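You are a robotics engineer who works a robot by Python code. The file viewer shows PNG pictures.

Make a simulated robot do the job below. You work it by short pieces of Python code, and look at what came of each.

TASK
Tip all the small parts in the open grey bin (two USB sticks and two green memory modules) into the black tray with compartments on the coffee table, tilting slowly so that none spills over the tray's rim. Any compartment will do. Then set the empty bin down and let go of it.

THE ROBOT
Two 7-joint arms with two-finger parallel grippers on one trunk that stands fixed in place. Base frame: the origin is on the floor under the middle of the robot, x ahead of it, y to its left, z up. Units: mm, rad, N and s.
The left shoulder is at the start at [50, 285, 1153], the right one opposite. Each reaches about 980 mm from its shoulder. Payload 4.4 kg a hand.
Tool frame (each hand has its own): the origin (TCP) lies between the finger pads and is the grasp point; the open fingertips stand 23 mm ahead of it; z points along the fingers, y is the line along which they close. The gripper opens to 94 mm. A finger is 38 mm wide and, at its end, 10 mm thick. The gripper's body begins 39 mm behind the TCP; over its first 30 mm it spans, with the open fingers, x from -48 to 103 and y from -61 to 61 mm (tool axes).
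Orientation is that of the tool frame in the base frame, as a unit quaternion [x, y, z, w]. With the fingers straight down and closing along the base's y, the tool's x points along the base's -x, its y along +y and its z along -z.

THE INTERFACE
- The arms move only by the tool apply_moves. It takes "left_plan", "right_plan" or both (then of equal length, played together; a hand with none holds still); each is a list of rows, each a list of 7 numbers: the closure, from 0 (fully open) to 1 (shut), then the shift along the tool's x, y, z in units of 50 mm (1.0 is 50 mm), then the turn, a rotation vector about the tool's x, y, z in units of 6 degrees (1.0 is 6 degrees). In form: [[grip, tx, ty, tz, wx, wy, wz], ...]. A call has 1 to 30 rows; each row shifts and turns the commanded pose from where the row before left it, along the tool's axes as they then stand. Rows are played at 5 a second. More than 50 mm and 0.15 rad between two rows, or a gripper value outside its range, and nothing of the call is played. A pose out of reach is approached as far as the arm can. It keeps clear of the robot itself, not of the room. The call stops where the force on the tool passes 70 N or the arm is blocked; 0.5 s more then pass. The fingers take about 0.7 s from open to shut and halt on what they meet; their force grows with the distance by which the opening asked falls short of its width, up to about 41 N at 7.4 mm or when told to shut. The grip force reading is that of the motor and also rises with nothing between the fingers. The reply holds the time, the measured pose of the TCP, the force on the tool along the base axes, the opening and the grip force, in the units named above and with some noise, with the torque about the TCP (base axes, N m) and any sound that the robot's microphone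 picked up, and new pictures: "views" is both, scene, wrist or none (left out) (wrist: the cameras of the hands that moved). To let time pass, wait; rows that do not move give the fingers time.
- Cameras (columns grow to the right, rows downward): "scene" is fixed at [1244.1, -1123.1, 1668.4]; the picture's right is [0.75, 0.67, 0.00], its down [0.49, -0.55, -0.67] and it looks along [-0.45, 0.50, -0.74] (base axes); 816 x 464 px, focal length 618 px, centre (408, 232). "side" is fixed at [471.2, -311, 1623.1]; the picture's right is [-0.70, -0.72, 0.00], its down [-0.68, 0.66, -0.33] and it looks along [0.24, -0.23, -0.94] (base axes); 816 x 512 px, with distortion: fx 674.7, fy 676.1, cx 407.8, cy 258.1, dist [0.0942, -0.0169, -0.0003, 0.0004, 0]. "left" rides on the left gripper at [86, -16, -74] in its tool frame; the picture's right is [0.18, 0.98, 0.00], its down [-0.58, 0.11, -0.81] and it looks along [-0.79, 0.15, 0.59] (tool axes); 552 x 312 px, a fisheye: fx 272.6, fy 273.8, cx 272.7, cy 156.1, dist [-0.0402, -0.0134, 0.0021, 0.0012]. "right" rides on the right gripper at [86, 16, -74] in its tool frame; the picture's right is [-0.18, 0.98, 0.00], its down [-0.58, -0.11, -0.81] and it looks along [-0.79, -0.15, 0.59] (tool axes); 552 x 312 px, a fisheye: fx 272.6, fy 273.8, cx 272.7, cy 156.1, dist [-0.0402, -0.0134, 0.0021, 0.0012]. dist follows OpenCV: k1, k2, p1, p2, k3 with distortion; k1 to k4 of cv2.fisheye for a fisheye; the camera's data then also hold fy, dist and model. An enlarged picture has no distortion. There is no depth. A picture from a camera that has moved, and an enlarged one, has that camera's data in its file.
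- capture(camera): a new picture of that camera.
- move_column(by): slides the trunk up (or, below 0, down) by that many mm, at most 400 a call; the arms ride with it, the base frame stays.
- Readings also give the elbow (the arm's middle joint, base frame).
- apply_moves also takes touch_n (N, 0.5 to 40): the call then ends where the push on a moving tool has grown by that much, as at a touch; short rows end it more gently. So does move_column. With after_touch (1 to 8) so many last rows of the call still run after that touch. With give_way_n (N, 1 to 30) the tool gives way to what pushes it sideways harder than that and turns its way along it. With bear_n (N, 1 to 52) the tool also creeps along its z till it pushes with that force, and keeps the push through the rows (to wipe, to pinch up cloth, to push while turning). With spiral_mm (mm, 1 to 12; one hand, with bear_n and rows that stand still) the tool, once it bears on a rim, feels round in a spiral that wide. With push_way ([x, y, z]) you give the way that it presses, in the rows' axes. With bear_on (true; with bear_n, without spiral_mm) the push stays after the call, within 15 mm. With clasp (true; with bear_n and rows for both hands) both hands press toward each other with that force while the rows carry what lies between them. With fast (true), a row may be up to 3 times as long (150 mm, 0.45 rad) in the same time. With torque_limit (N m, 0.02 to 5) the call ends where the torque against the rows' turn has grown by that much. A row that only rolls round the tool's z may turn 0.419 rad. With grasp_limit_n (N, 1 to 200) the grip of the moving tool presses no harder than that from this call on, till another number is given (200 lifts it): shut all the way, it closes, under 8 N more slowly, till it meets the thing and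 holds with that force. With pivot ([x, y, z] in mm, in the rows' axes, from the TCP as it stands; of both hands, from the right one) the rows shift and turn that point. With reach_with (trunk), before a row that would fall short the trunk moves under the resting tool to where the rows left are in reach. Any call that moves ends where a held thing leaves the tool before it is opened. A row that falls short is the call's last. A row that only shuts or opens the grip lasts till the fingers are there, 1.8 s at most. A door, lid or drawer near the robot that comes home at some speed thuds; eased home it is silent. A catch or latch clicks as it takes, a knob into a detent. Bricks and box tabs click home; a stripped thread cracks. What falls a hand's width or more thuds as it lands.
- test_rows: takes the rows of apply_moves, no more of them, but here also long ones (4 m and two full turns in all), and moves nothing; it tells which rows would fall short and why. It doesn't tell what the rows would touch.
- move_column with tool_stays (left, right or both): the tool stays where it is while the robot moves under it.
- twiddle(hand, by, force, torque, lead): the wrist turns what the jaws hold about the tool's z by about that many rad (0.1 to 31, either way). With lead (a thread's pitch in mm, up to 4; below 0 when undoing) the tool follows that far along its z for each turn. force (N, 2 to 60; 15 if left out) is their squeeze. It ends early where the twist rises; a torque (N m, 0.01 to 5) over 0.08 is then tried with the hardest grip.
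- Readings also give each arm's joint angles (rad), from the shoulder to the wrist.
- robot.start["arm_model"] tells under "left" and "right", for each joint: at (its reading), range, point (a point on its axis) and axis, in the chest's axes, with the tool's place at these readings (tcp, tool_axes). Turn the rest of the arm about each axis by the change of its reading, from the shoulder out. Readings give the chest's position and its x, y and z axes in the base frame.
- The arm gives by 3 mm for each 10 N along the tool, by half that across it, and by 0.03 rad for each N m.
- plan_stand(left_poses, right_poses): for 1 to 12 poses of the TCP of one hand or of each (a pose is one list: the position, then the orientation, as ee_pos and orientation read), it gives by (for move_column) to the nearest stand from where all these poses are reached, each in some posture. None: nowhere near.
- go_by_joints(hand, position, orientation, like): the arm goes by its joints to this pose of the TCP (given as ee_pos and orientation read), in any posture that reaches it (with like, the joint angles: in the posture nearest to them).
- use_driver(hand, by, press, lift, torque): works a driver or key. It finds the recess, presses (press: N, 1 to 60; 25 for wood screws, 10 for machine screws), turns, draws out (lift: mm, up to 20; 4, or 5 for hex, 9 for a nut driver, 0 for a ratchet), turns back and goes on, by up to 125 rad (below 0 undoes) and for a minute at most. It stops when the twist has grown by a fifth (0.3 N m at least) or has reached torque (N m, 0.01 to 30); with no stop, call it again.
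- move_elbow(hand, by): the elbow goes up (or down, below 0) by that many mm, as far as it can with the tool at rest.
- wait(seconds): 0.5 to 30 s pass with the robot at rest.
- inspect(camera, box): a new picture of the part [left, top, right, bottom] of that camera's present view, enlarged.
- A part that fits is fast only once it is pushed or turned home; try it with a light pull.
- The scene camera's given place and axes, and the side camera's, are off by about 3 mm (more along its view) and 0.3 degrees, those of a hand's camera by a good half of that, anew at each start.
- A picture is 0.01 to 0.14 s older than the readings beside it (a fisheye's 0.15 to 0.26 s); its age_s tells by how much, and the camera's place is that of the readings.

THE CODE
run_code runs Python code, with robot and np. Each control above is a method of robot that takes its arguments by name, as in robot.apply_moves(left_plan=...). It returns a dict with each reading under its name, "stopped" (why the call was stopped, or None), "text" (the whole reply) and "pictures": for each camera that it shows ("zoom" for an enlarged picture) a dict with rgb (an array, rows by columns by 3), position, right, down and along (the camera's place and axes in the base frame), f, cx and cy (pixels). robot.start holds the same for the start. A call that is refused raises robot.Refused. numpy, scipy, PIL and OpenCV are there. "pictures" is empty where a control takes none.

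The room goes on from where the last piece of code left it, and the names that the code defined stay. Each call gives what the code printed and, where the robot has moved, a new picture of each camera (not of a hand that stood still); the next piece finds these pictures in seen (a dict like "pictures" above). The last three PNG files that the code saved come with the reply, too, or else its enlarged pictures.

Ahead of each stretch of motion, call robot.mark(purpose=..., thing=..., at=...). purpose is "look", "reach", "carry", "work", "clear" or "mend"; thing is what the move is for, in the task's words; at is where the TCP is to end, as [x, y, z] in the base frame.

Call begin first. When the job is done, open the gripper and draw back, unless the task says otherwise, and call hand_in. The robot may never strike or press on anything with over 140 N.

Request:
begin()

```text
The code runs in /workdir/runs/start0.
time_s: 0.0
left_ee_pos: [649.3, -29.1, 935.5]
left_orientation: [-0.001, 1.0, 0.0, 0.0]
left_contact_force: [-1.2, 0.1, -0.3]
left_moment: [0.01, -0.01, -0.02]
left_gripper_width: 94.0
left_finger_force: 0.0
left_joint angles: [1.018, -0.031, -0.834, 1.293, 0.75, -2.004, 0.918]
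left_elbow: [415.5, 259.0, 943.2]
right_ee_pos: [282.4, -425.9, 876.1]
right_orientation: [-0.001, 1.0, 0.0, 0.0]
right_contact_force: [-0.6, -0.2, 0.3]
right_moment: [-0.03, 0.02, 0.01]
right_gripper_width: 94.1
right_finger_force: 0.0
right_joint angles: [-0.175, 1.899, -0.431, 2.506, 1.257, -0.953, 0.991]
right_elbow: [90.9, -681.6, 1274.5]
trunk travel left (down, up): [-232.0, 331.0]
chest position: [-0.1, 0.4, 1152.0]
chest axes: [[1.0, -0.0002, 0.0], [0.0002, 1.0, 0.0], [0.0, 0.0, 1.0]]
at 0 s; pictures: scene, right, left, side
```

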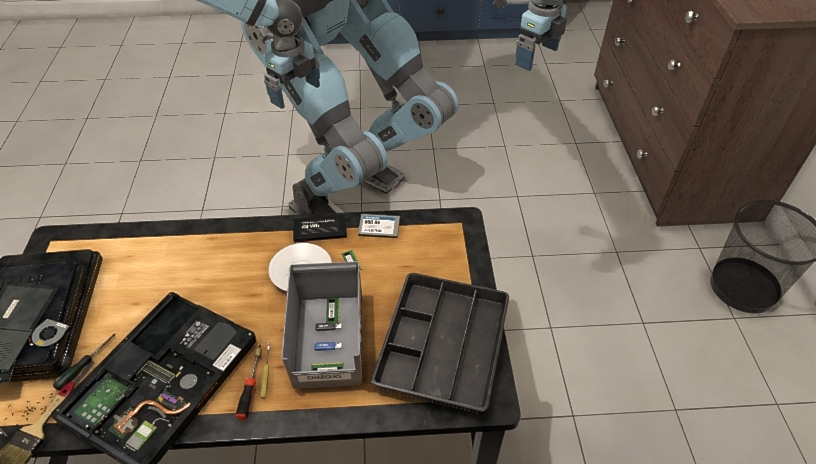

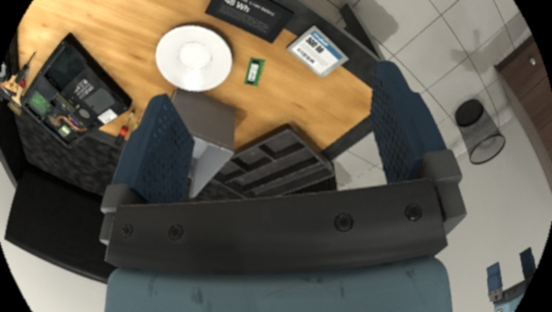

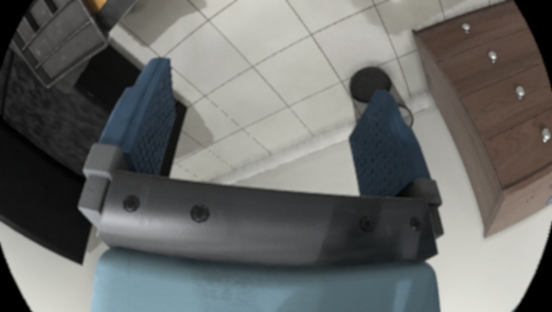

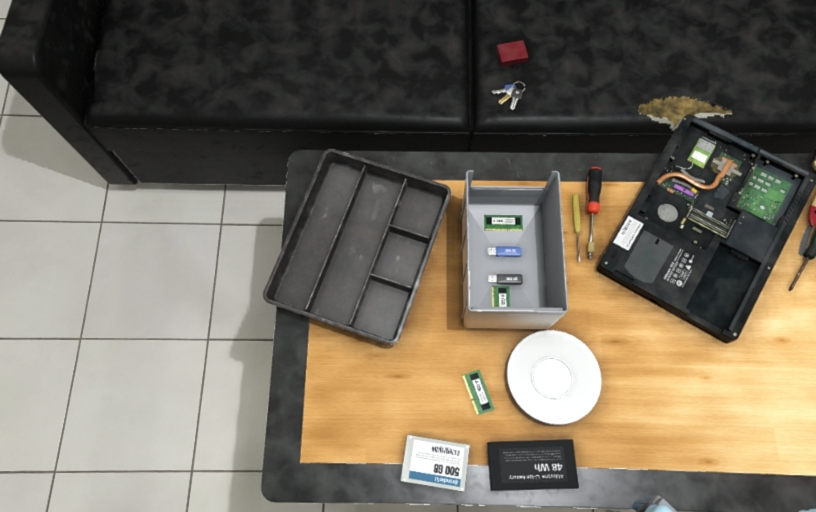

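```python
print(robot.start.keys())
print(robot.start['arm_model'])
for k,v in robot.start['pictures'].items():
    print(k,{a:b for a,b in v.items() if a!='rgb'})
z1=robot.inspect(camera='side',box=[420,150,620,350])
z2=robot.inspect(camera='scene',box=[250,240,400,400])
z3=robot.inspect(camera='side',box=[250,135,470,355])
for z in (z1,z2,z3):
    print({a:b for a,b in z['pictures']['zoom'].items() if a!='rgb'}, z['pictures']['zoom']['rgb'].shape)
```

```text
dict_keys(['stopped', 'text', 'time_s', 'left_ee_pos', 'left_orientation', 'left_contact_force', 'left_moment', 'left_gripper_width', 'left_finger_force', 'left_joint angles', 'left_elbow', 'right_ee_pos', 'right_orientation', 'right_contact_force', 'right_moment', 'right_gripper_width', 'right_finger_force', 'right_joint angles', 'right_elbow', 'trunk travel left (down, up)', 'chest position', 'chest axes', 'pictures', 'arm_model'])
{'left': {'at': [1.01788, -0.03194, -0.83444, 1.29381, 0.75032, -2.00277, 0.91787], 'range': [[-1.15192, 2.96706], [-0.40143, 2.56563], [-2.56563, 2.56563], [0.03491, 2.51327], [-2.86234, 2.86234], [-2.00713, 2.00713], [-3.00197, 3.00197]], 'point': [[50.0, 209.4, 0.0], [50.0, 285.0, 0.0], [157.2, 281.0, -66.1], [413.9, 256.8, -208.8], [499.1, 167.9, -168.6], [649.4, -28.2, -54.8], [649.4, -28.2, -109.8]], 'axis': [[0.0, -1.0, 0.0], [0.5252, 0.0, 0.851], [-0.8505, 0.032, 0.5249], [-0.4074, -0.6712, -0.6192], [-0.5525, 0.7211, -0.4181], [-0.7938, -0.6081, 0.0002], [0.0006, -0.0004, 1.0]], 'slides': [False, False, False, False, False, False, False], 'tcp': [649.3, -28.2, -216.8], 'tool_axes': [[-1.0, -0.0008, 0.0006], [-0.0008, 1.0, 0.0004], [-0.0006, 0.0004, -1.0]]}, 'right': {'at': [-0.17506, 1.89874, -0.43057, 2.50647, 1.25576, -0.95225, 0.99152], 'range': [[-1.15192, 2.96706], [-0.40143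, 2.56563], [-2.56563, 2.56563], [0.03491, 2.51327], [-2.86234, 2.86234], [-2.00713, 2.00713], [-3.00197, 3.00197]], 'point': [[50.0, -209.4, 0.0], [50.0, -285.0, 0.0], [57.1, -404.3, 40.0], [90.1, -685.3, 122.3], [161.0, -611.4, 43.0], [282.0, -425.8, -114.8], [282.0, -425.8, -169.8]], 'axis': [[0.0, -1.0, 0.0], [-0.9847, 0.0, 0.1741], [0.0561, -0.9467, 0.3171], [0.5608, 0.2927, 0.7745], [0.445, 0.6823, -0.58], [0.8376, -0.5463, 0.0], [-0.0001, -0.0001, -1.0]], 'slides': [False, False, False, False, False, False, False], 'tcp': [282.0, -425.8, -276.8], 'tool_axes': [[-1.0, -0.0013, 0.0001], [-0.0013, 1.0, -0.0001], [-0.0001, -0.0001, -1.0]]}}
scene {'position': array([ 1244.1, -1123.1,  1668.4]), 'right': array([0.7467, 0.6652, 0.    ]), 'down': array([ 0.493 , -0.5534, -0.6713]), 'along': array([-0.4466,  0.5012, -0.7412]), 'f': 618.5, 'cx': 408.0, 'cy': 232.0, 'age_s': 0.091}
right {'position': array([ 194.7, -407.4,  950.8]), 'right': array([ 0.1835,  0.983 , -0.0014]), 'down': array([ 0.5815, -0.1075,  0.8065]), 'along': array([ 0.7925, -0.1488, -0.5914]), 'f': 272.6, 'cx': 272.7, 'cy': 156.1, 'fy': 273.8, 'dist': array([-0.0402, -0.0134,  0.0021,  0.0012]), 'model': 'fisheye', 'age_s': 0.2}
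left {'position': array([ 562.1,  -45.1, 1009.9]), 'right': array([-1.843e-01,  9.829e-01, -1.000e-04]), 'down': array([0.5817, 0.1092, 0.806 ]), 'along': array([ 0.7923,  0.1484, -0.5918]), 'f': 272.6, 'cx': 272.7, 'cy': 156.1, 'fy': 273.8, 'dist': array([-0.0402, -0.0134,  0.0021,  0.0012]), 'model': 'fisheye', 'age_s': 0.184}
side {'position': array([ 471.2, -311. , 1623.1]), 'right': array([-0.6973, -0.7168,  0.    ]), 'down': array([-0.6767,  0.6582, -0.33  ]), 'along': array([ 0.2365, -0.2301, -0.944 ]), 'f': 674.7, 'cx': 407.8, 'cy': 258.1, 'fy': 676.1, 'dist': array([ 0.0942, -0.0169, -0.0003,  0.0004,  0.    ]), 'model': 'radial', 'age_s': 0.105}
{'position': array([ 471.2, -311. , 1623.1]), 'right': array([-0.6973, -0.7168,  0.    ]), 'down': array([-0.6767,  0.6582, -0.33  ]), 'along': array([ 0.2365, -0.2301, -0.944 ]), 'f': 1728.0, 'cx': 123.2, 'cy': 275.5, 'age_s': 0.105} (510, 816, 3)
{'position': array([ 1244.1, -1123.1,  1668.4]), 'right': array([0.7467, 0.6652, 0.    ]), 'down': array([ 0.493 , -0.5534, -0.6713]), 'along': array([-0.4466,  0.5012, -0.7412]), 'f': 1793.6, 'cx': 648.7, 'cy': -23.2, 'age_s': 0.091} (464, 816, 3)
{'position': array([ 471.2, -311. , 1623.1]), 'right': array([-0.6973, -0.7168,  0.    ]), 'down': array([-0.6767,  0.6582, -0.33  ]), 'along': array([ 0.2365, -0.2301, -0.944 ]), 'f': 1571.8, 'cx': 518.4, 'cy': 285.1, 'age_s': 0.105} (510, 816, 3)
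at 0 s; pictures: 002_zoom.png, 003_zoom.png, 004_zoom.png
```

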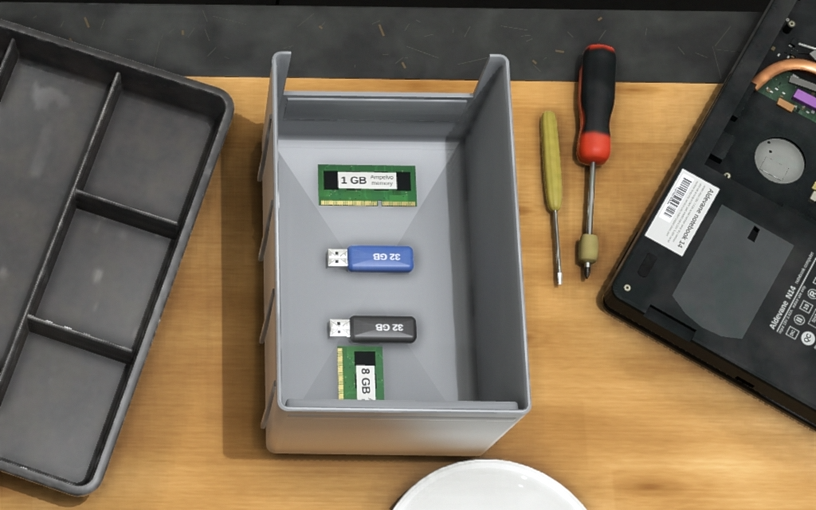

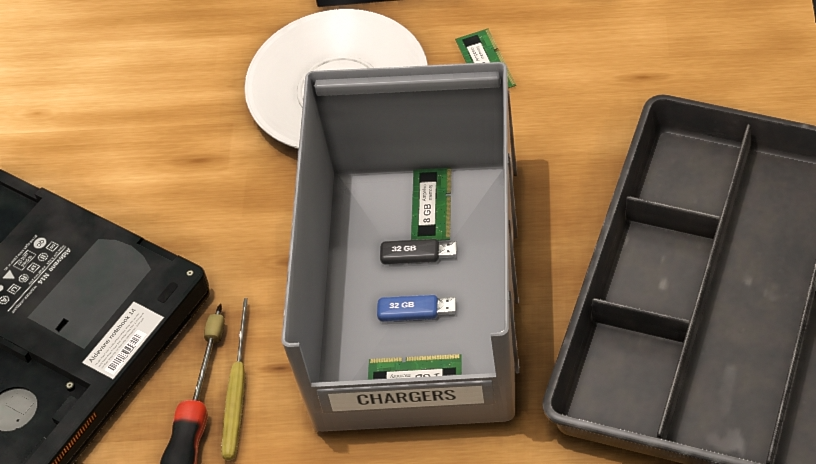

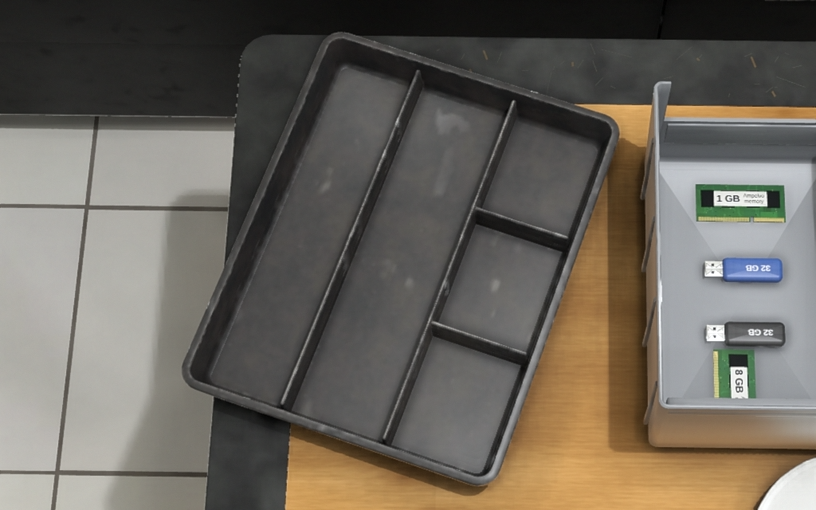

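```python
import cv2
from PIL import Image
from scipy.spatial.transform import Rotation as R
Z1,Z2,Z3=[z['pictures']['zoom'] for z in (z1,z2,z3)]
def ray(c,u,v):
    if 'model' in c and c['model']=='fisheye':
        K=np.array([[c['f'],0,c['cx']],[0,c['fy'],c['cy']],[0,0,1]])
        p=cv2.fisheye.undistortPoints(np.array([[[u,v]]],float),K,np.array(c['dist']))[0,0]
    elif 'model' in c and c['model']=='radial':
        K=np.array([[c['f'],0,c['cx']],[0,c['fy'],c['cy']],[0,0,1]])
        p=cv2.undistortPoints(np.array([[[u,v]]],float),K,np.array(c['dist']))[0,0]
    else:
        p=((u-c['cx'])/c['f'],(v-c['cy'])/c.get('fy',c['f']))
    d=np.array(c['right'])*p[0]+np.array(c['down'])*p[1]+np.array(c['along'])
    return np.array(c['position'],float),d/np.linalg.norm(d)
def tri(*obs):
    A=np.zeros((3,3));b=np.zeros(3);rs=[]
    for c,u,v in obs:
        o,d=ray(c,u,v);M=np.eye(3)-np.outer(d,d);A+=M;b+=M@o;rs.append((o,M))
    p=np.linalg.solve(A,b)
    return p.round(1),[round(float(np.linalg.norm(M@(p-o))),1) for o,M in rs]
def onz(c,u,v,z):
    o,d=ray(c,u,v);return (o+d*(z-o[2])/d[2]).round(1)
def proj(c,P):
    P=np.atleast_2d(P).astype(float)-c['position']
    X=np.stack([P@c['right'],P@c['down'],P@c['along']],1)
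    K=np.array([[c['f'],0,c['cx']],[0,c.get('fy',c['f']),c['cy']],[0,0,1]])
    if c.get('model')=='fisheye':
        return cv2.fisheye.projectPoints(X[None],np.zeros(3),np.zeros(3),K,np.array(c['dist']))[0][0]
    if c.get('model')=='radial':
        return cv2.projectPoints(X,np.zeros(3),np.zeros(3),K,np.array(c['dist']))[0][:,0]
    return X[:,:2]/X[:,2:]*[K[0,0],K[1,1]]+[c['cx'],c['cy']]
print('back top trayside',tri((Z1,277,410),(Z2,505,64)))
print('back top other',tri((Z1,529,412),(Z2,306,71)))
print('front top trayside',tri((Z1,274,53),(Z2,509,335)))
print('front top other',tri((Z1,507,56),(Z2,284,345)))
print('lip trayside',tri((Z1,285,94),(Z2,495,378)))
print('lip other',tri((Z1,473,96),(Z2,311,387)))
print('blue usb end',tri((Z1,327,257),(Z2,456,305)))
print('black usb end',tri((Z1,329,327),(Z2,457,249)))
print('tray div',tri((Z3,476,209),(Z2,690,320)),tri((Z3,433,324),(Z2,720,217)),tri((Z3,386,441),(Z2,749,125)))
A=robot.inspect(camera='scene',box=[275,335,375,400])['pictures']['zoom']
B=robot.inspect(camera='scene',box=[275,250,375,315])['pictures']['zoom']
C=robot.inspect(camera='scene',box=[355,260,535,425])['pictures']['zoom']
```

```text
back top trayside (array([ 596.4, -558.9,  630.4]), [0.8, 0.8])
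back top other (array([ 491.8, -663.7,  633. ]), [1.2, 1.2])
front top trayside (array([ 761.6, -723.8,  632.9]), [2.4, 2.4])
front top other (array([ 656.7, -827.6,  633.8]), [2.6, 2.6])
lip trayside (array([ 751.7, -731.6,  575.5]), [2.0, 2.0])
lip other (array([ 663.2, -819.9,  576.2]), [2.1, 2.1])
blue usb end (array([ 662. , -687.3,  519.2]), [1.8, 1.8])
black usb end (array([ 626.8, -652.3,  518.7]), [1.8, 1.8])
tray div (array([ 808.5, -592.4,  541.5]), [2.0, 2.0]) (array([ 766. , -508.6,  539.5]), [2.1, 2.1]) (array([ 726.1, -425.6,  538.1]), [2.0, 2.0])
at 0 s; pictures: 005_zoom.png, 006_zoom.png, 007_zoom.png
```

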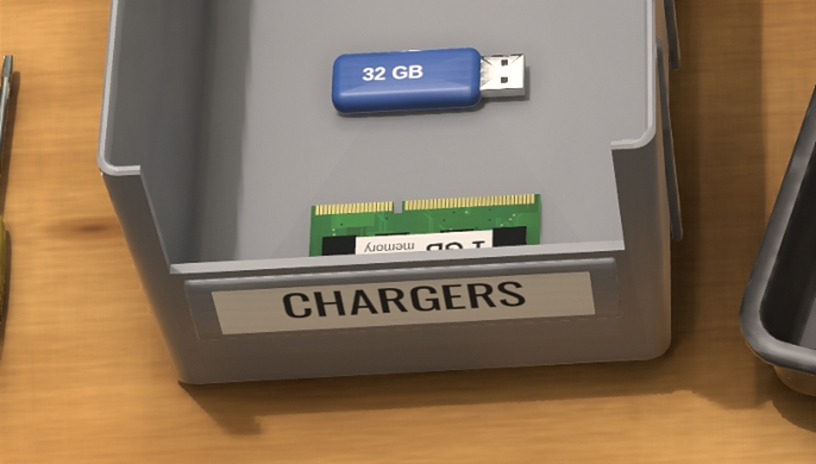

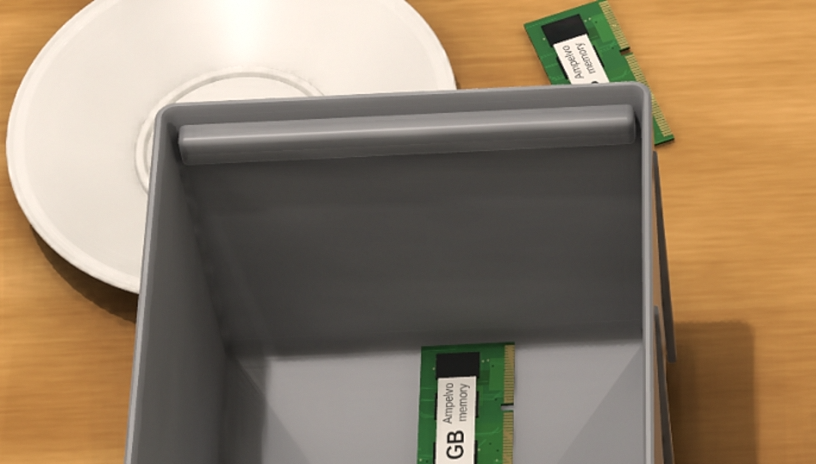

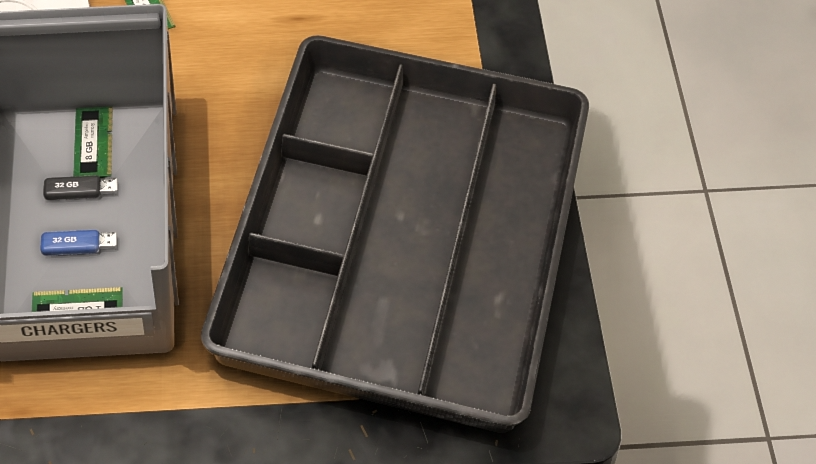

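```python
D=robot.inspect(camera='side',box=[455,160,575,235])['pictures']['zoom']
E=robot.inspect(camera='side',box=[455,270,575,345])['pictures']['zoom']
F=robot.inspect(camera='right',box=[140,70,350,210])['pictures']['zoom']
```

```text
at 0 s; pictures: 008_zoom.png, 009_zoom.png, 010_zoom.png
```

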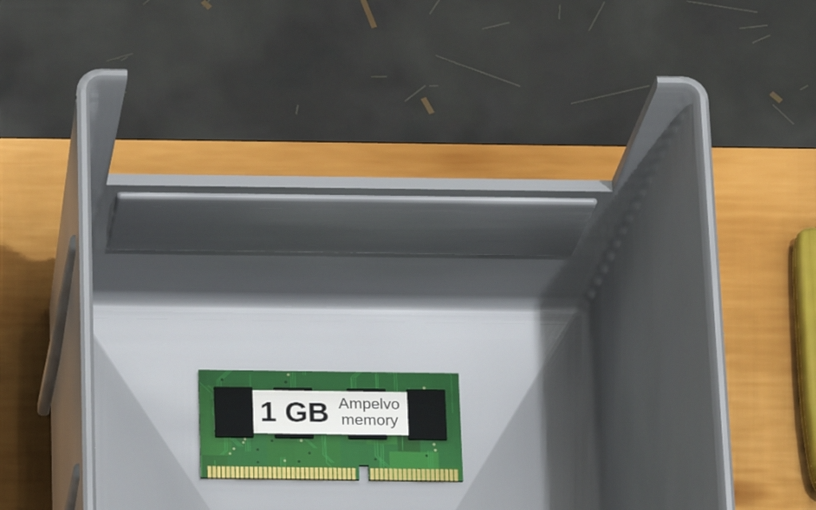

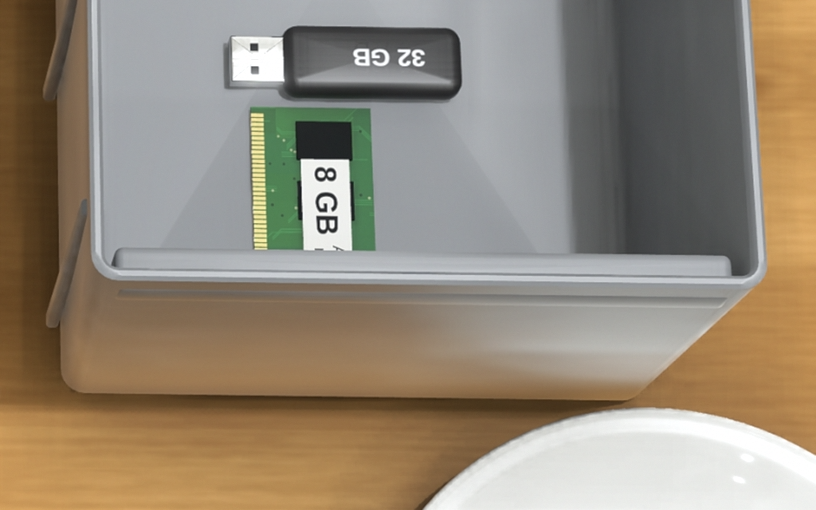

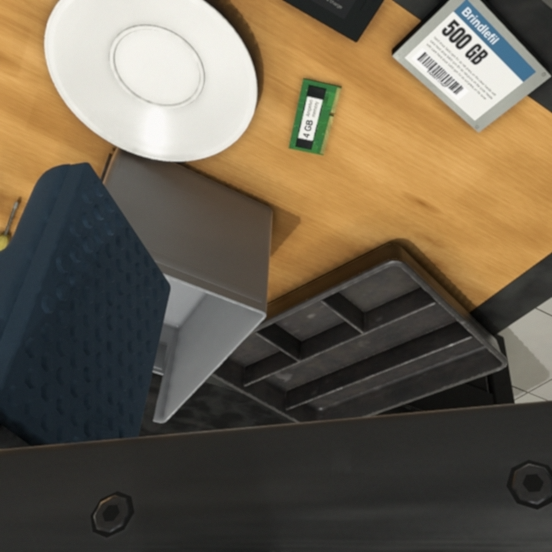

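```python
S=robot.start['pictures']
print('wood corner',tri((S['side'],301,463),(S['scene'],463,223)))
print('div ends')
print(tri((Z3,386,441),(C,401,65)),tri((Z3,514,101),(C,316,369)))
print(tri((Z3,283,405),(C,494,85)),tri((Z3,419,71),(C,420,396)))
print('cross div',tri((Z3,567,238),(C,250,235)),tri((Z3,525,355),(C,284,136)))
print('rim corners')
print(tri((Z3,487,483),(C,309,38)),tri((Z3,185,380),(C,585,92)),tri((Z3,333,34),(C,522,423)),tri((Z3,617,120),(C,205,347)))
print('floor marks',tri((Z3,495,285),(C,318,220)),tri((Z3,326,186),(C,499,310)),tri((Z3,408,270),(C,400,216)))
print('1GB corners',tri((D,201,478),(A,540,194)),tri((D,462,481),(A,311,206)))
print('8GB corners',tri((E,250,108),(Z2,451,239)),tri((E,370,109),(Z2,412,240)))
print('flange inner top',tri((D,127,70),(A,612,149)),tri((D,657,77),(A,139,172)))
print('lip',tri((D,108,175),(A,624,249)),tri((D,612,181),(A,170,273)))
print('rib tops',tri((D,74,237),(A,660,47)),tri((E,83,201),(B,655,153)),tri((Z1,269,200),(B,657,308)))
print('rib bottoms',tri((D,43,413),(A,680,238)),tri((E,52,326),(B,673,360)),tri((E,49,99),(A,677,68)))
print('4GB',tri((F,304,78),(B,608,0),(S['side'],478,416)))
print('back top corner w/ hand cam',tri((F,266,315),(E,100,275),(B,648,86)), tri((E,100,275),(B,648,86)))
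G=robot.inspect(camera='scene',box=[340,260,390,390])['pictures']['zoom']
H=robot.inspect(camera='side',box=[440,200,520,280])['pictures']['zoom']
I=robot.inspect(camera='scene',box=[200,0,380,120])['pictures']['zoom']
```

```text
wood corner (array([ 626.6, -223.2,  506.8]), [3.6, 3.6])
div ends
(array([ 726. , -425.7,  538.1]), [1.9, 1.9]) (array([ 853.6, -675.3,  538.1]), [2.2, 2.2])
(array([ 795.8, -391.3,  538.8]), [1.2, 1.2]) (array([ 922.3, -641.5,  537.5]), [1.4, 1.4])
cross div (array([ 744.8, -625.6,  539.9]), [1.2, 1.2]) (array([ 702.4, -540.8,  538.2]), [1.3, 1.3])
rim corners
(array([ 653.5, -456. ,  541.3]), [1.3, 1.3]) (array([ 856.7, -352.8,  545. ]), [1.6, 1.6]) (array([ 989.4, -613.4,  544.1]), [1.8, 1.8]) (array([ 785.5, -717.7,  545. ]), [2.0, 2.0])
floor marks (array([ 762.7, -568.4,  512.2]), [1.3, 1.3]) (array([ 913.5, -533.3,  504.4]), [0.8, 0.8]) (array([ 812.8, -528.4,  523.2]), [0.3, 0.3])
1GB corners (array([ 693. , -712.2,  515.3]), [1.8, 1.8]) (array([ 645.4, -759.9,  515.3]), [1.7, 1.7])
8GB corners (array([ 614.4, -647.4,  514.5]), [2.1, 2.1]) (array([ 593.2, -668.4,  515.5]), [2.2, 2.2])
flange inner top (array([ 754. , -732.2,  633.6]), [1.8, 1.8]) (array([ 664.7, -821.1,  633.8]), [2.0, 2.0])
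lip (array([ 752.8, -731.4,  578.4]), [1.8, 1.8]) (array([ 664.2, -820.1,  578.3]), [2.1, 2.1])
rib tops (array([ 735.5, -696.3,  622. ]), [1.9, 1.9]) (array([ 611.3, -572. ,  622.7]), [1.4, 1.4]) (array([ 682.7, -637. ,  674.1]), [0.0, 0.0])
rib bottoms (array([ 734.3, -695.5,  515.9]), [2.1, 2.1]) (array([ 609.6, -571.5,  514.5]), [1.8, 1.8]) (array([ 662. , -629.4,  452.1]), [2.9, 2.9])
4GB (array([ 477.6, -484. ,  506.3]), [19.3, 12.3, 7.5])
back top corner w/ hand cam (array([ 596.7, -560.1,  633.2]), [1.0, 2.4, 2.1]) (array([ 596.1, -559.8,  631.1]), [2.0, 2.0])
at 0 s; pictures: 011_zoom.png, 012_zoom.png, 013_zoom.png
```

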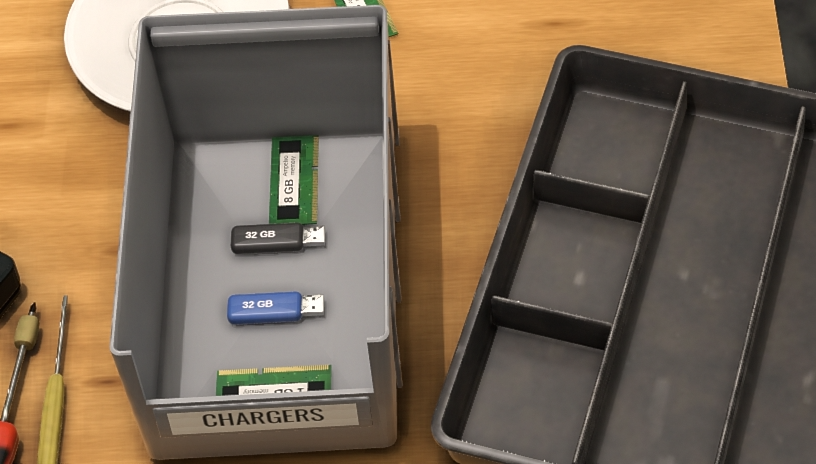

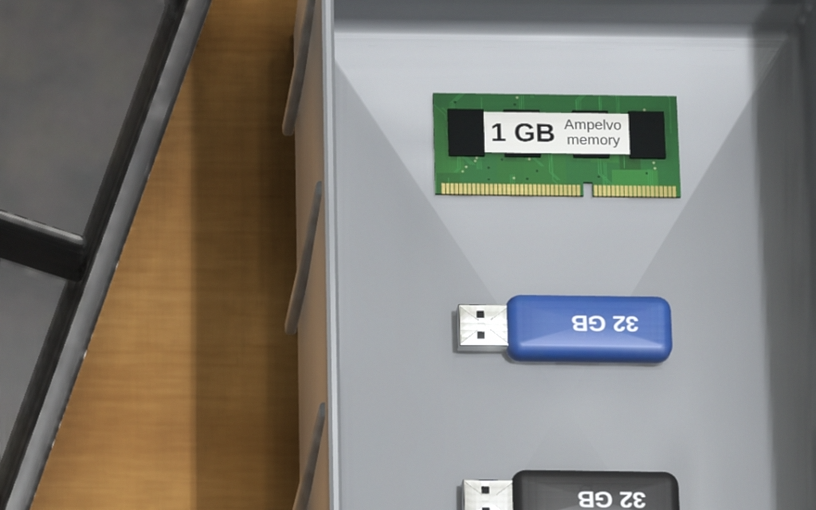

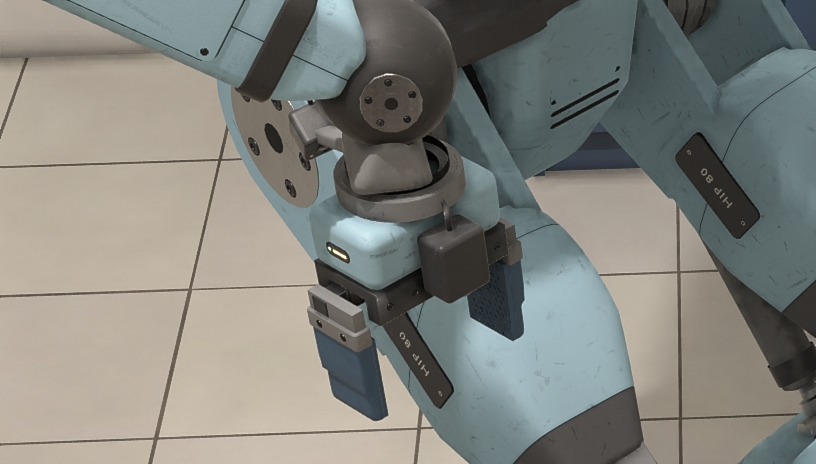

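```python
print(onz(H,329,30,633),onz(H,333,255,633),onz(H,337,490,633))
print('ribs',onz(H,319,183,622),onz(H,323,404,622))
print('other wall',onz(D,703,110,633),onz(E,759,255,633))
T=np.array([824.4,-533.5,0]);azT=np.radians(-63.07)
L=np.array([np.cos(azT),np.sin(azT),0]);W=np.array([-L[1],L[0],0]);Zv=np.array([0,0,1.])
def binR(az,th,pitch=0):
    return R.from_euler('ZYX',[az,pitch,th],degrees=True)
B2T=R.from_matrix(np.diag([-1.,1,-1]))
G_b=np.array([0,73.75,105.]);RIM_b=np.array([0,-74,125.])
def pour_pose(th,wr,zr,l=0,pitch=0,az=-63.07):
    Rb=binR(az,th,pitch);rim=T+W*wr+L*l+Zv*zr
    return rim+Rb.apply(G_b-RIM_b),Rb*B2T
grasp=(np.array([679.2,-640.8,613]),binR(-45,0)*B2T)
poses=[grasp,(grasp[0]+[0,0,60],grasp[1])]+[pour_pose(*a) for a in [(30,-130,675),(45,-85,655),(60,-40,628),(90,18,565),(110,18,562),(125,18,565),(140,18,585)]]
for p,r in poses:
    w=p-162*r.apply([0,0,1])
    print(p.round(),w.round(),[round(np.linalg.norm(w-[50,-285,1152-d])) for d in (0,100,150,200,230)])
r_=robot.plan_stand(right_poses=[list(map(float,p))+list(map(float,r.as_quat())) for p,r in poses])
print(r_['text'])
m=robot.start['arm_model']['right'];P=np.array(m['point'])
print(np.linalg.norm(P[3]-P[1]),np.linalg.norm(P[5]-P[3]))
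```

```text
[ 717.3 -683.6  633. ] [ 674.7 -641.1  633. ] [ 631.9 -598.2  633. ]
ribs [ 692.8 -656.   622. ] [ 651.5 -614.9  622. ]
other wall [ 650.1 -824.3  633. ] [ 495.4 -669.1  633. ]
[ 679. -641.  613.] [ 679. -641.  775.] [815, 774, 758, 744, 738]
[ 679. -641.  673.] [ 679. -641.  835.] [789, 755, 742, 732, 728]
[ 831. -530.  732.] [ 759. -567.  872.] [813, 784, 774, 767, 765]
[ 854. -518.  745.] [ 752. -570.  860.] [812, 782, 771, 764, 760]
[ 870. -510.  746.] [ 745. -574.  827.] [820, 786, 773, 763, 759]
[ 858. -516.  713.] [ 714. -590.  713.] [852, 805, 786, 769, 760]
[ 812. -540.  708.] [ 676. -609.  652.] [864, 811, 787, 766, 755]
[ 779. -556.  698.] [ 661. -616.  605.] [885, 827, 801, 777, 764]
[ 751. -571.  695.] [ 658. -618.  571.] [904, 844, 816, 791, 777]
by: None
420.48233018760726 400.4775524295962
at 0 s; pictures: scene, side
```

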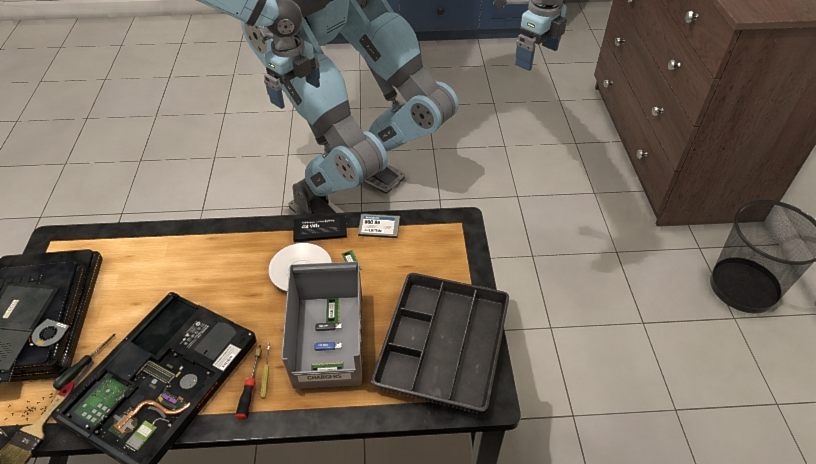

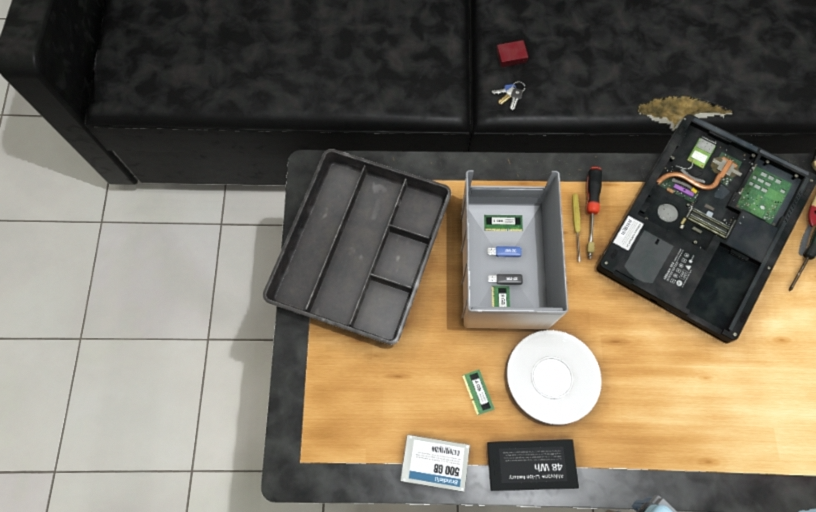

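```python
def PL(p,r): return list(map(float,p))+list(map(float,r.as_quat()))
for p,r in poses:
    print(p.round(),robot.plan_stand(right_poses=[PL(p,r)])['text'])
from scipy.optimize import least_squares
AX=np.array(m['axis']);AX/=np.linalg.norm(AX,axis=1)[:,None];Q0=np.array(m['at']);RNG=np.array(m['range'])
def fk(q,cz):
    Rm=np.eye(3);t=np.zeros(3);pts=[]
    for i in range(7):
        pts.append(Rm@P[i]+t)
        Ri=R.from_rotvec(AX[i]*(q[i]-Q0[i])).as_matrix()
        t=Rm@(P[i]-Ri@P[i])+t;Rm=Rm@Ri
    off=np.array([0,0,cz])
    return Rm@np.array(m['tcp'])+t+off,R.from_matrix(Rm@np.array(m['tool_axes']).T),np.array(pts)+off
def ik(p,r,cz,q0):
    def f(q):
        a,b,_=fk(q,cz);return np.r_[(a-p),200*(b*r.inv()).as_rotvec(),1.0*(q-q0)]
    s=least_squares(f,np.clip(q0,RNG[:,0]+1e-3,RNG[:,1]-1e-3),bounds=(RNG[:,0],RNG[:,1]))
    return s.x,np.linalg.norm(s.fun[:6])
from scipy.spatial.transform import Slerp
cz=1152-200
q=Q0.copy();prev=fk(q,cz)[:2]
for p,r in poses:
    sl=Slerp([0,1],R.concatenate([prev[1],r]))
    for s in np.linspace(0,1,9)[1:]:
        q,e=ik(prev[0]*(1-s)+p*s,sl(s),cz,q)
    prev=(p,r);print(q.round(2),round(e,1),fk(q,cz)[2][3].round())
```

```text
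[ 679. -641.  613.] by: -200.0
[ 679. -641.  673.] by: -200.0
[ 831. -530.  732.] by: -200.0
[ 854. -518.  745.] by: -200.0
[ 870. -510.  746.] by: -200.0
[ 858. -516.  713.] by: -200.0
[ 812. -540.  708.] by: -200.0
[ 779. -556.  698.] by: -200.0
[ 751. -571.  695.] by: None
[-1.15  2.52  0.    1.18  2.79 -0.68  0.47] 37.2 [ 370. -529. 1073.]
[-1.15  2.55 -0.    1.06  2.84 -0.87  0.42] 4.0 [ 376. -520. 1075.]
[-1.15  2.55  0.32  1.04  2.86 -0.55  0.81] 33.3 [ 380. -513. 1078.]
[-1.15  2.49  0.43  1.1   2.86 -0.36  0.77] 46.0 [ 367. -533. 1073.]
[-1.15  2.45  0.49  1.18  2.86 -0.16  0.77] 71.1 [ 358. -545. 1070.]
[-1.15  2.57  0.09  1.25  1.93  0.79  2.05] 84.2 [ 381. -512. 1077.]
[-1.15  2.54  0.    1.35  2.1   1.14  1.94] 99.6 [ 375. -522. 1075.]
[-1.15  2.48  0.    1.41  2.13  1.34  1.9 ] 122.4 [ 360. -544. 1068.]
[-1.15  2.43  0.    1.46  2.16  1.55  1.89] 143.9 [ 348. -560. 1063.]
at 0 s; pictures: scene, side
```

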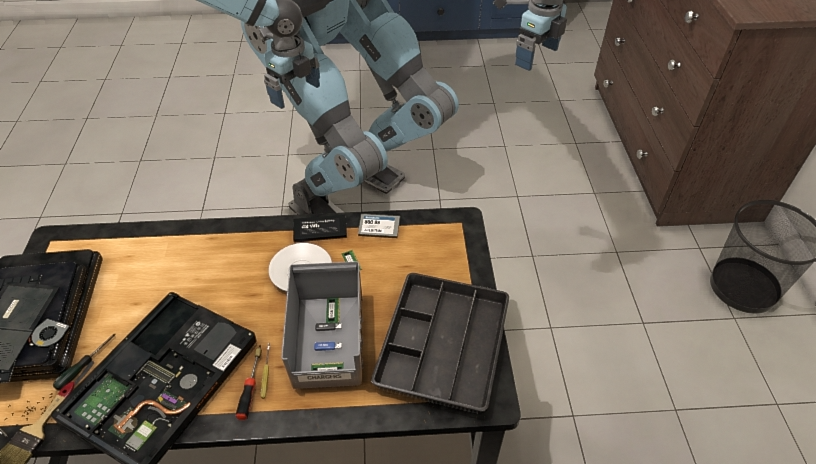

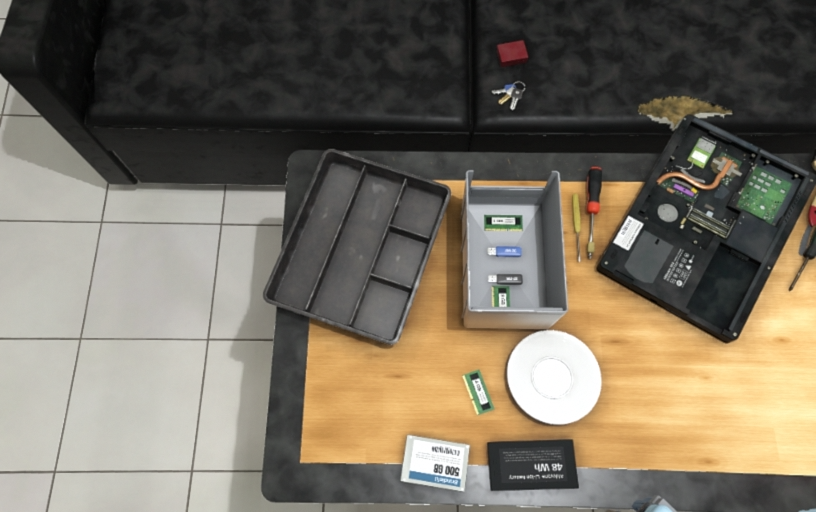

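```python
def rows_from(cur,wps,grip):
    rows=[];p0,r0=cur
    for i,(p,r) in enumerate(wps):
        g=grip[i] if np.ndim(grip) else grip
        rows.append([float(g)]+list(map(float,r0.inv().apply(p-p0)/50))+list(map(float,(r0.inv()*r).as_rotvec()/np.radians(6))))
        p0,r0=p,r
    return rows
def cur_of(res): return np.array(res['right_ee_pos'],float),R.from_quat(res['right_orientation'])
cur=cur_of(robot.start)
up=np.array([0,0,225.])
wps=[(grasp[0]+[0,0,70]+up,grasp[1])]+[(p+up,r) for p,r in poses]
print(robot.test_rows(right_plan=rows_from(cur,wps,0))['text'])
cz=1152-225
for seed in ([1.2,0.9,-1.0,0.9,1.5,-1.3,0.5],[1.0,0.7,-0.5,0.9,0.5,-1.5,0.2],[1.6,0.9,-1.8,0.9,2,-1.2,0.5]):
    q=np.array(seed);prev=poses[0];print()
    for p,r in poses:
        sl=Slerp([0,1],R.concatenate([prev[1],r]))
        for s in np.linspace(0,1,7)[1:]:
            q,e=ik(prev[0]*(1-s)+p*s,sl(s),cz,q)
        prev=(p,r);print(q.round(2),round(e,1),fk(q,cz)[2][3].round())
```

```text
every row is in reach

[ 1.12  0.96 -1.16  1.    1.34 -1.46  0.78] 0.0 [ 282. -620.  823.]
[ 1.19  1.   -1.14  1.06  1.34 -1.56  0.8 ] 0.0 [ 279. -628.  844.]
[ 1.26  0.73 -0.99  0.84  1.39 -1.21  1.08] 0.0 [ 360. -554.  838.]
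[ 1.19  0.73 -0.89  0.87  1.47 -1.    1.01] 0.0 [ 354. -555.  820.]
[ 1.1   0.71 -0.76  0.88  1.59 -0.8   0.86] 0.0 [ 347. -550.  791.]
[ 0.81  0.56 -0.25  0.87  2.03 -0.66  0.14] 0.0 [ 323. -505.  695.]
[ 0.67  0.45  0.09  0.89  2.27 -0.84 -0.23] 0.0 [ 301. -470.  645.]
[ 0.65  0.38  0.26  0.83  2.43 -1.05 -0.43] 0.0 [ 300. -444.  629.]
[ 0.67  0.33  0.38  0.74  2.56 -1.28 -0.54] 0.0 [ 310. -428.  629.]

[ 0.79  0.71 -0.27  1.    0.7  -1.76  0.6 ] 0.0 [ 293. -555.  715.]
[ 0.85  0.73 -0.27  1.06  0.71 -1.86  0.62] 0.0 [ 300. -563.  734.]
[ 1.06  0.47 -0.14  0.84  0.7  -1.49  0.92] 0.0 [ 386. -474.  759.]
[ 1.02  0.44 -0.04  0.87  0.79 -1.31  0.86] 0.0 [ 384. -464.  744.]
[ 0.96  0.4   0.07  0.88  0.92 -1.13  0.73] 0.0 [ 379. -449.  723.]
[ 0.83  0.28  0.39  0.87  1.35 -0.96  0.19] 0.0 [ 359. -408.  670.]
[ 0.76  0.21  0.61  0.89  1.65 -1.08 -0.11] 0.0 [ 344. -385.  644.]
[ 0.76  0.18  0.75  0.83  1.85 -1.25 -0.29] 0.0 [ 344. -375.  640.]
[ 0.79  0.17  0.87  0.74  2.02 -1.43 -0.41] 0.0 [ 350. -373.  646.]

[ 1.55  0.97 -1.98  1.    1.8  -1.21  0.78] 0.0 [ 304. -620.  913.]
[ 1.65  1.   -1.98  1.06  1.78 -1.3   0.8 ] 0.0 [ 292. -628.  938.]
[ 1.58  0.78 -1.78  0.84  1.97 -0.96  1.05] 0.0 [ 363. -566.  927.]
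[ 1.52  0.81 -1.66  0.87  2.05 -0.75  0.95] 0.0 [ 355. -574.  909.]
[ 1.38  0.82 -1.47  0.88  2.2  -0.56  0.74] 0.0 [ 347. -578.  873.]
[ 0.91  0.72 -0.71  0.87  2.61 -0.52 -0.08] 0.0 [ 316. -552.  741.]
[ 0.7   0.63 -0.31  0.89  2.81 -0.73 -0.45] 0.0 [ 285. -527.  676.]
[ 0.63  0.53 -0.08  0.83  2.86 -0.98 -0.59] 0.0 [ 282. -494.  646.]
[ 0.64  0.43  0.12  0.74  2.86 -1.23 -0.64] 0.0 [ 295. -462.  634.]
at 0 s; pictures: scene, side
```

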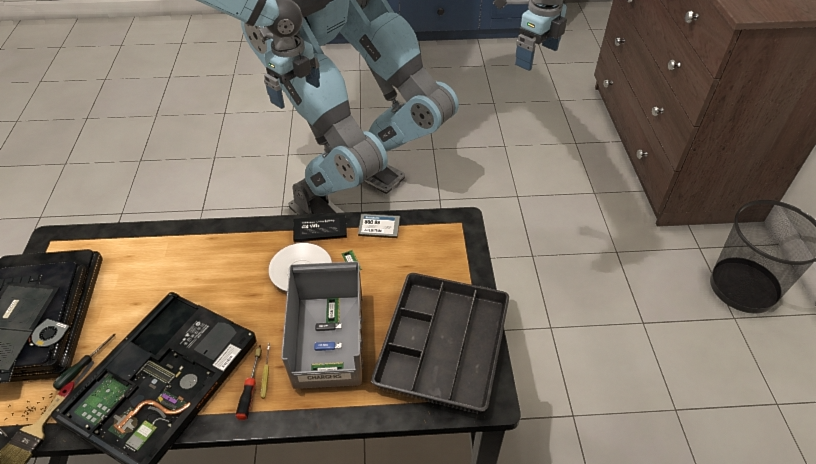

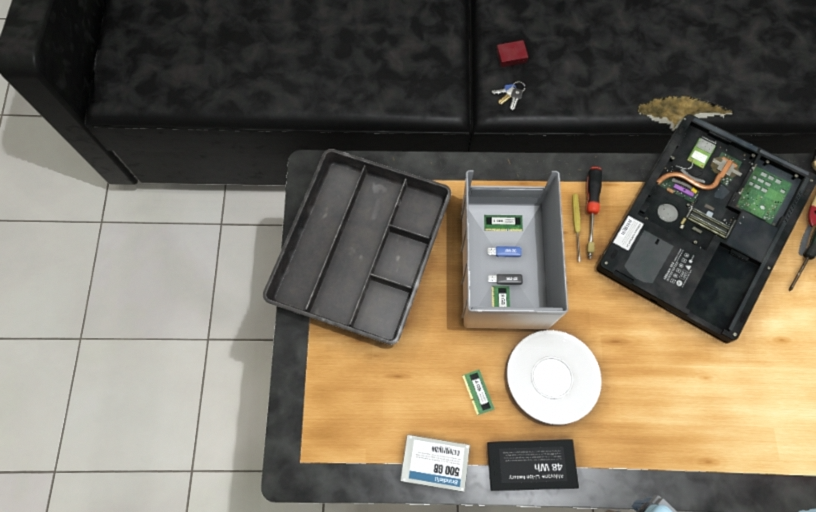

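```python
def ease(n): return (1-np.cos(np.pi*np.arange(1,n+1)/n))/2
def line(a,b,n):
    sl=Slerp([0,1],R.concatenate([a[1],b[1]]))
    return [(a[0]*(1-s)+b[0]*s,sl(min(s,1))) for s in ease(n)]
over=(np.array([678.,-642.,885.]),grasp[1])
rows=rows_from(cur,line(cur,over,16),np.linspace(0,0.4,16))
print(robot.test_rows(right_plan=rows)['text'])
robot.mark(purpose='reach',thing='open grey bin',at=[678,-642,613])
res=robot.apply_moves(right_plan=rows)
print(res['text'])
```

```text
every row is in reach
time_s: 3.7
left_ee_pos: [649.3, -29.0, 935.7]
left_orientation: [-0.001, 1.0, 0.0, 0.0]
left_contact_force: [-0.2, -0.1, -0.3]
left_moment: [-0.01, 0.02, -0.02]
left_gripper_width: 94.0
left_finger_force: 0.1
left_joint angles: [1.018, -0.031, -0.834, 1.293, 0.75, -2.002, 0.918]
left_elbow: [415.5, 259.0, 943.2]
right_ee_pos: [677.9, -640.4, 887.3]
right_orientation: [0.384, 0.923, 0.0, -0.003]
right_contact_force: [-0.1, 0.3, -0.4]
right_moment: [-0.04, -0.01, 0.02]
right_gripper_width: 56.3
right_finger_force: 0.1
right_joint angles: [-1.164, 2.423, 0.241, 1.045, 2.531, -0.97, 0.572]
right_elbow: [349.1, -559.7, 1262.9]
right joints allow a turn about the tool's z of: [2.443, -3.491]
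trunk travel left (down, up): [-232.0, 331.0]
chest position: [-0.4, -0.1, 1153.6]
chest axes: [[1.0, 0.0001, 0.0001], [-0.0001, 1.0, 0.0], [-0.0001, 0.0, 1.0]]
at 4 s; pictures: scene, right, side
```

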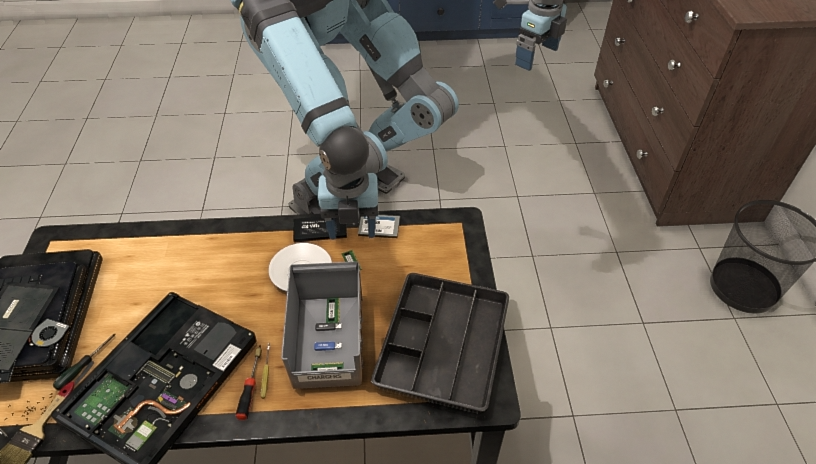

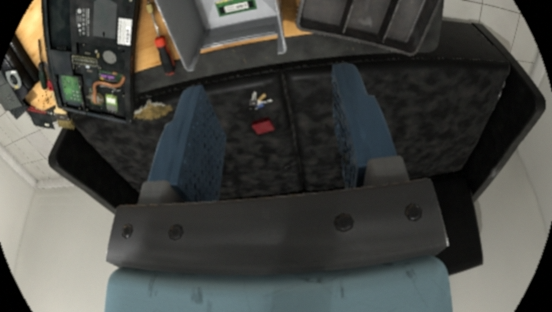

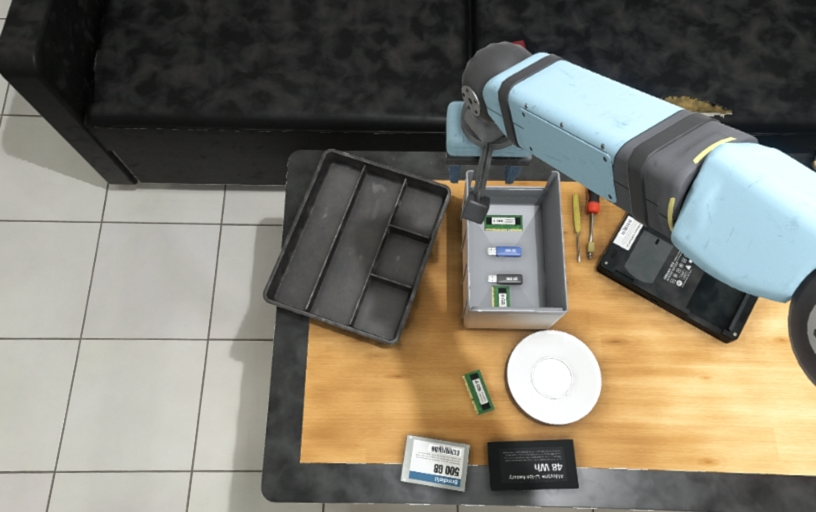

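```python
cur=cur_of(res)
for u_ in (225,200):
    up=np.array([0,0,float(u_)])
    wps=[(p+up,r) for p,r in poses]
    print(robot.test_rows(right_plan=rows_from(cur,wps,0.4))['text'])
up=np.array([0,0,225.])
fine=[];prev=cur
for (p,r),n in zip(poses,[1,2,5,2,2,4,3,2,2]):
    b=(p+up,r);sl=Slerp([0,1],R.concatenate([prev[1],r]))
    fine+=[(prev[0]*(1-s)+b[0]*s,sl(s)) for s in np.linspace(0,1,n+1)[1:]];prev=b
print(robot.test_rows(right_plan=rows_from(cur,fine,0.4))['text'])
q=np.array(res['right_joint angles']);print(fk(q,1153.6)[0])
for p,r in fine:
    q,e=ik(p,r,1153.6,q);print(q.round(2),round(e,1),fk(q,1153.6)[2][3].round())
```

```text
right hand would fall short: row 1, 2, 3, 4, 5, 6, 7, 8, 9 (row 1: joint 1, 2, 5 at its end (1 is at the shoulder); short by 38.0 mm and 0.0 rad; another posture of the arm reaches the last pose; with reach_with the robot looks for a place from which the rows are in reach)
right hand would fall short: row 1, 2, 3, 4, 5, 6, 7, 8, 9 (row 1: joint 1, 2, 5 at its end (1 is at the shoulder); short by 63.0 mm and 0.0 rad; another posture of the arm reaches the last pose; with reach_with the robot looks for a place from which the rows are in reach)
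right hand would fall short: row 1, 8, 9, 10, 11, 12, 13, 14, 15, 16, 18, 19, 20, 21, 22, 23 (row 1: joint 1, 2, 5 at its end (1 is at the shoulder); short by 38.0 mm and 0.0 rad; another posture of the arm reaches the last pose; with reach_with the robot looks for a place from which the rows are in reach)
[ 678.75256836 -640.91205335  886.37181856]
[-1.15  2.53  0.    1.14  2.81 -0.75  0.45] 23.5 [ 373. -526. 1275.]
[-1.15  2.54 -0.    1.08  2.84 -0.85  0.43] 7.3 [ 375. -521. 1277.]
[-1.12  2.55 -0.01  1.05  2.84 -0.92  0.43] 0.0 [ 373. -519. 1287.]
[-1.13  2.54  0.08  1.02  2.86 -0.9   0.49] 0.0 [ 373. -521. 1283.]
[-1.15  2.53  0.17  0.98  2.86 -0.88  0.56] 0.5 [ 374. -523. 1276.]
[-1.15  2.53  0.25  0.98  2.86 -0.8   0.63] 6.8 [ 374. -523. 1277.]
[-1.15  2.53  0.31  0.99  2.86 -0.72  0.71] 14.4 [ 376. -520. 1278.]
[-1.15  2.55  0.35  0.99  2.86 -0.62  0.8 ] 23.3 [ 379. -514. 1280.]
[-1.15  2.51  0.41  1.03  2.86 -0.52  0.77] 28.1 [ 372. -526. 1277.]
[-1.15  2.48  0.47  1.06  2.86 -0.42  0.75] 35.8 [ 365. -536. 1274.]
[-1.15  2.45  0.51  1.11  2.86 -0.31  0.74] 47.3 [ 358. -546. 1272.]
[-1.15  2.43  0.54  1.15  2.86 -0.21  0.74] 61.1 [ 354. -551. 1270.]
[-1.15  2.4   0.55  1.21  2.86 -0.1   0.74] 76.2 [ 346. -561. 1267.]
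[-1.15  2.57  0.15  1.15  1.62  0.61  2.31] 45.2 [ 381. -511. 1279.]
[-1.15  2.57  0.12  1.19  1.78  0.7   2.17] 56.6 [ 381. -512. 1279.]
[-1.15  2.57  0.09  1.23  1.91  0.8   2.08] 70.0 [ 381. -512. 1279.]
[-1.15  2.57  0.05  1.26  1.99  0.93  2.03] 73.2 [ 380. -513. 1279.]
[-1.15  2.57  0.01  1.29  2.06  1.06  2.  ] 78.3 [ 380. -514. 1279.]
[-1.15  2.55  0.    1.33  2.1   1.17  1.97] 84.8 [ 376. -520. 1277.]
[-1.15  2.52  0.    1.36  2.12  1.27  1.94] 95.6 [ 369. -531. 1274.]
[-1.15  2.49  0.    1.39  2.14  1.38  1.92] 107.3 [ 362. -541. 1271.]
[-1.15  2.46  0.    1.42  2.16  1.48  1.91] 117.8 [ 357. -549. 1268.]
[-1.15  2.44  0.    1.44  2.18  1.58  1.91] 128.5 [ 351. -556. 1266.]
at 4 s; pictures: scene, side
```

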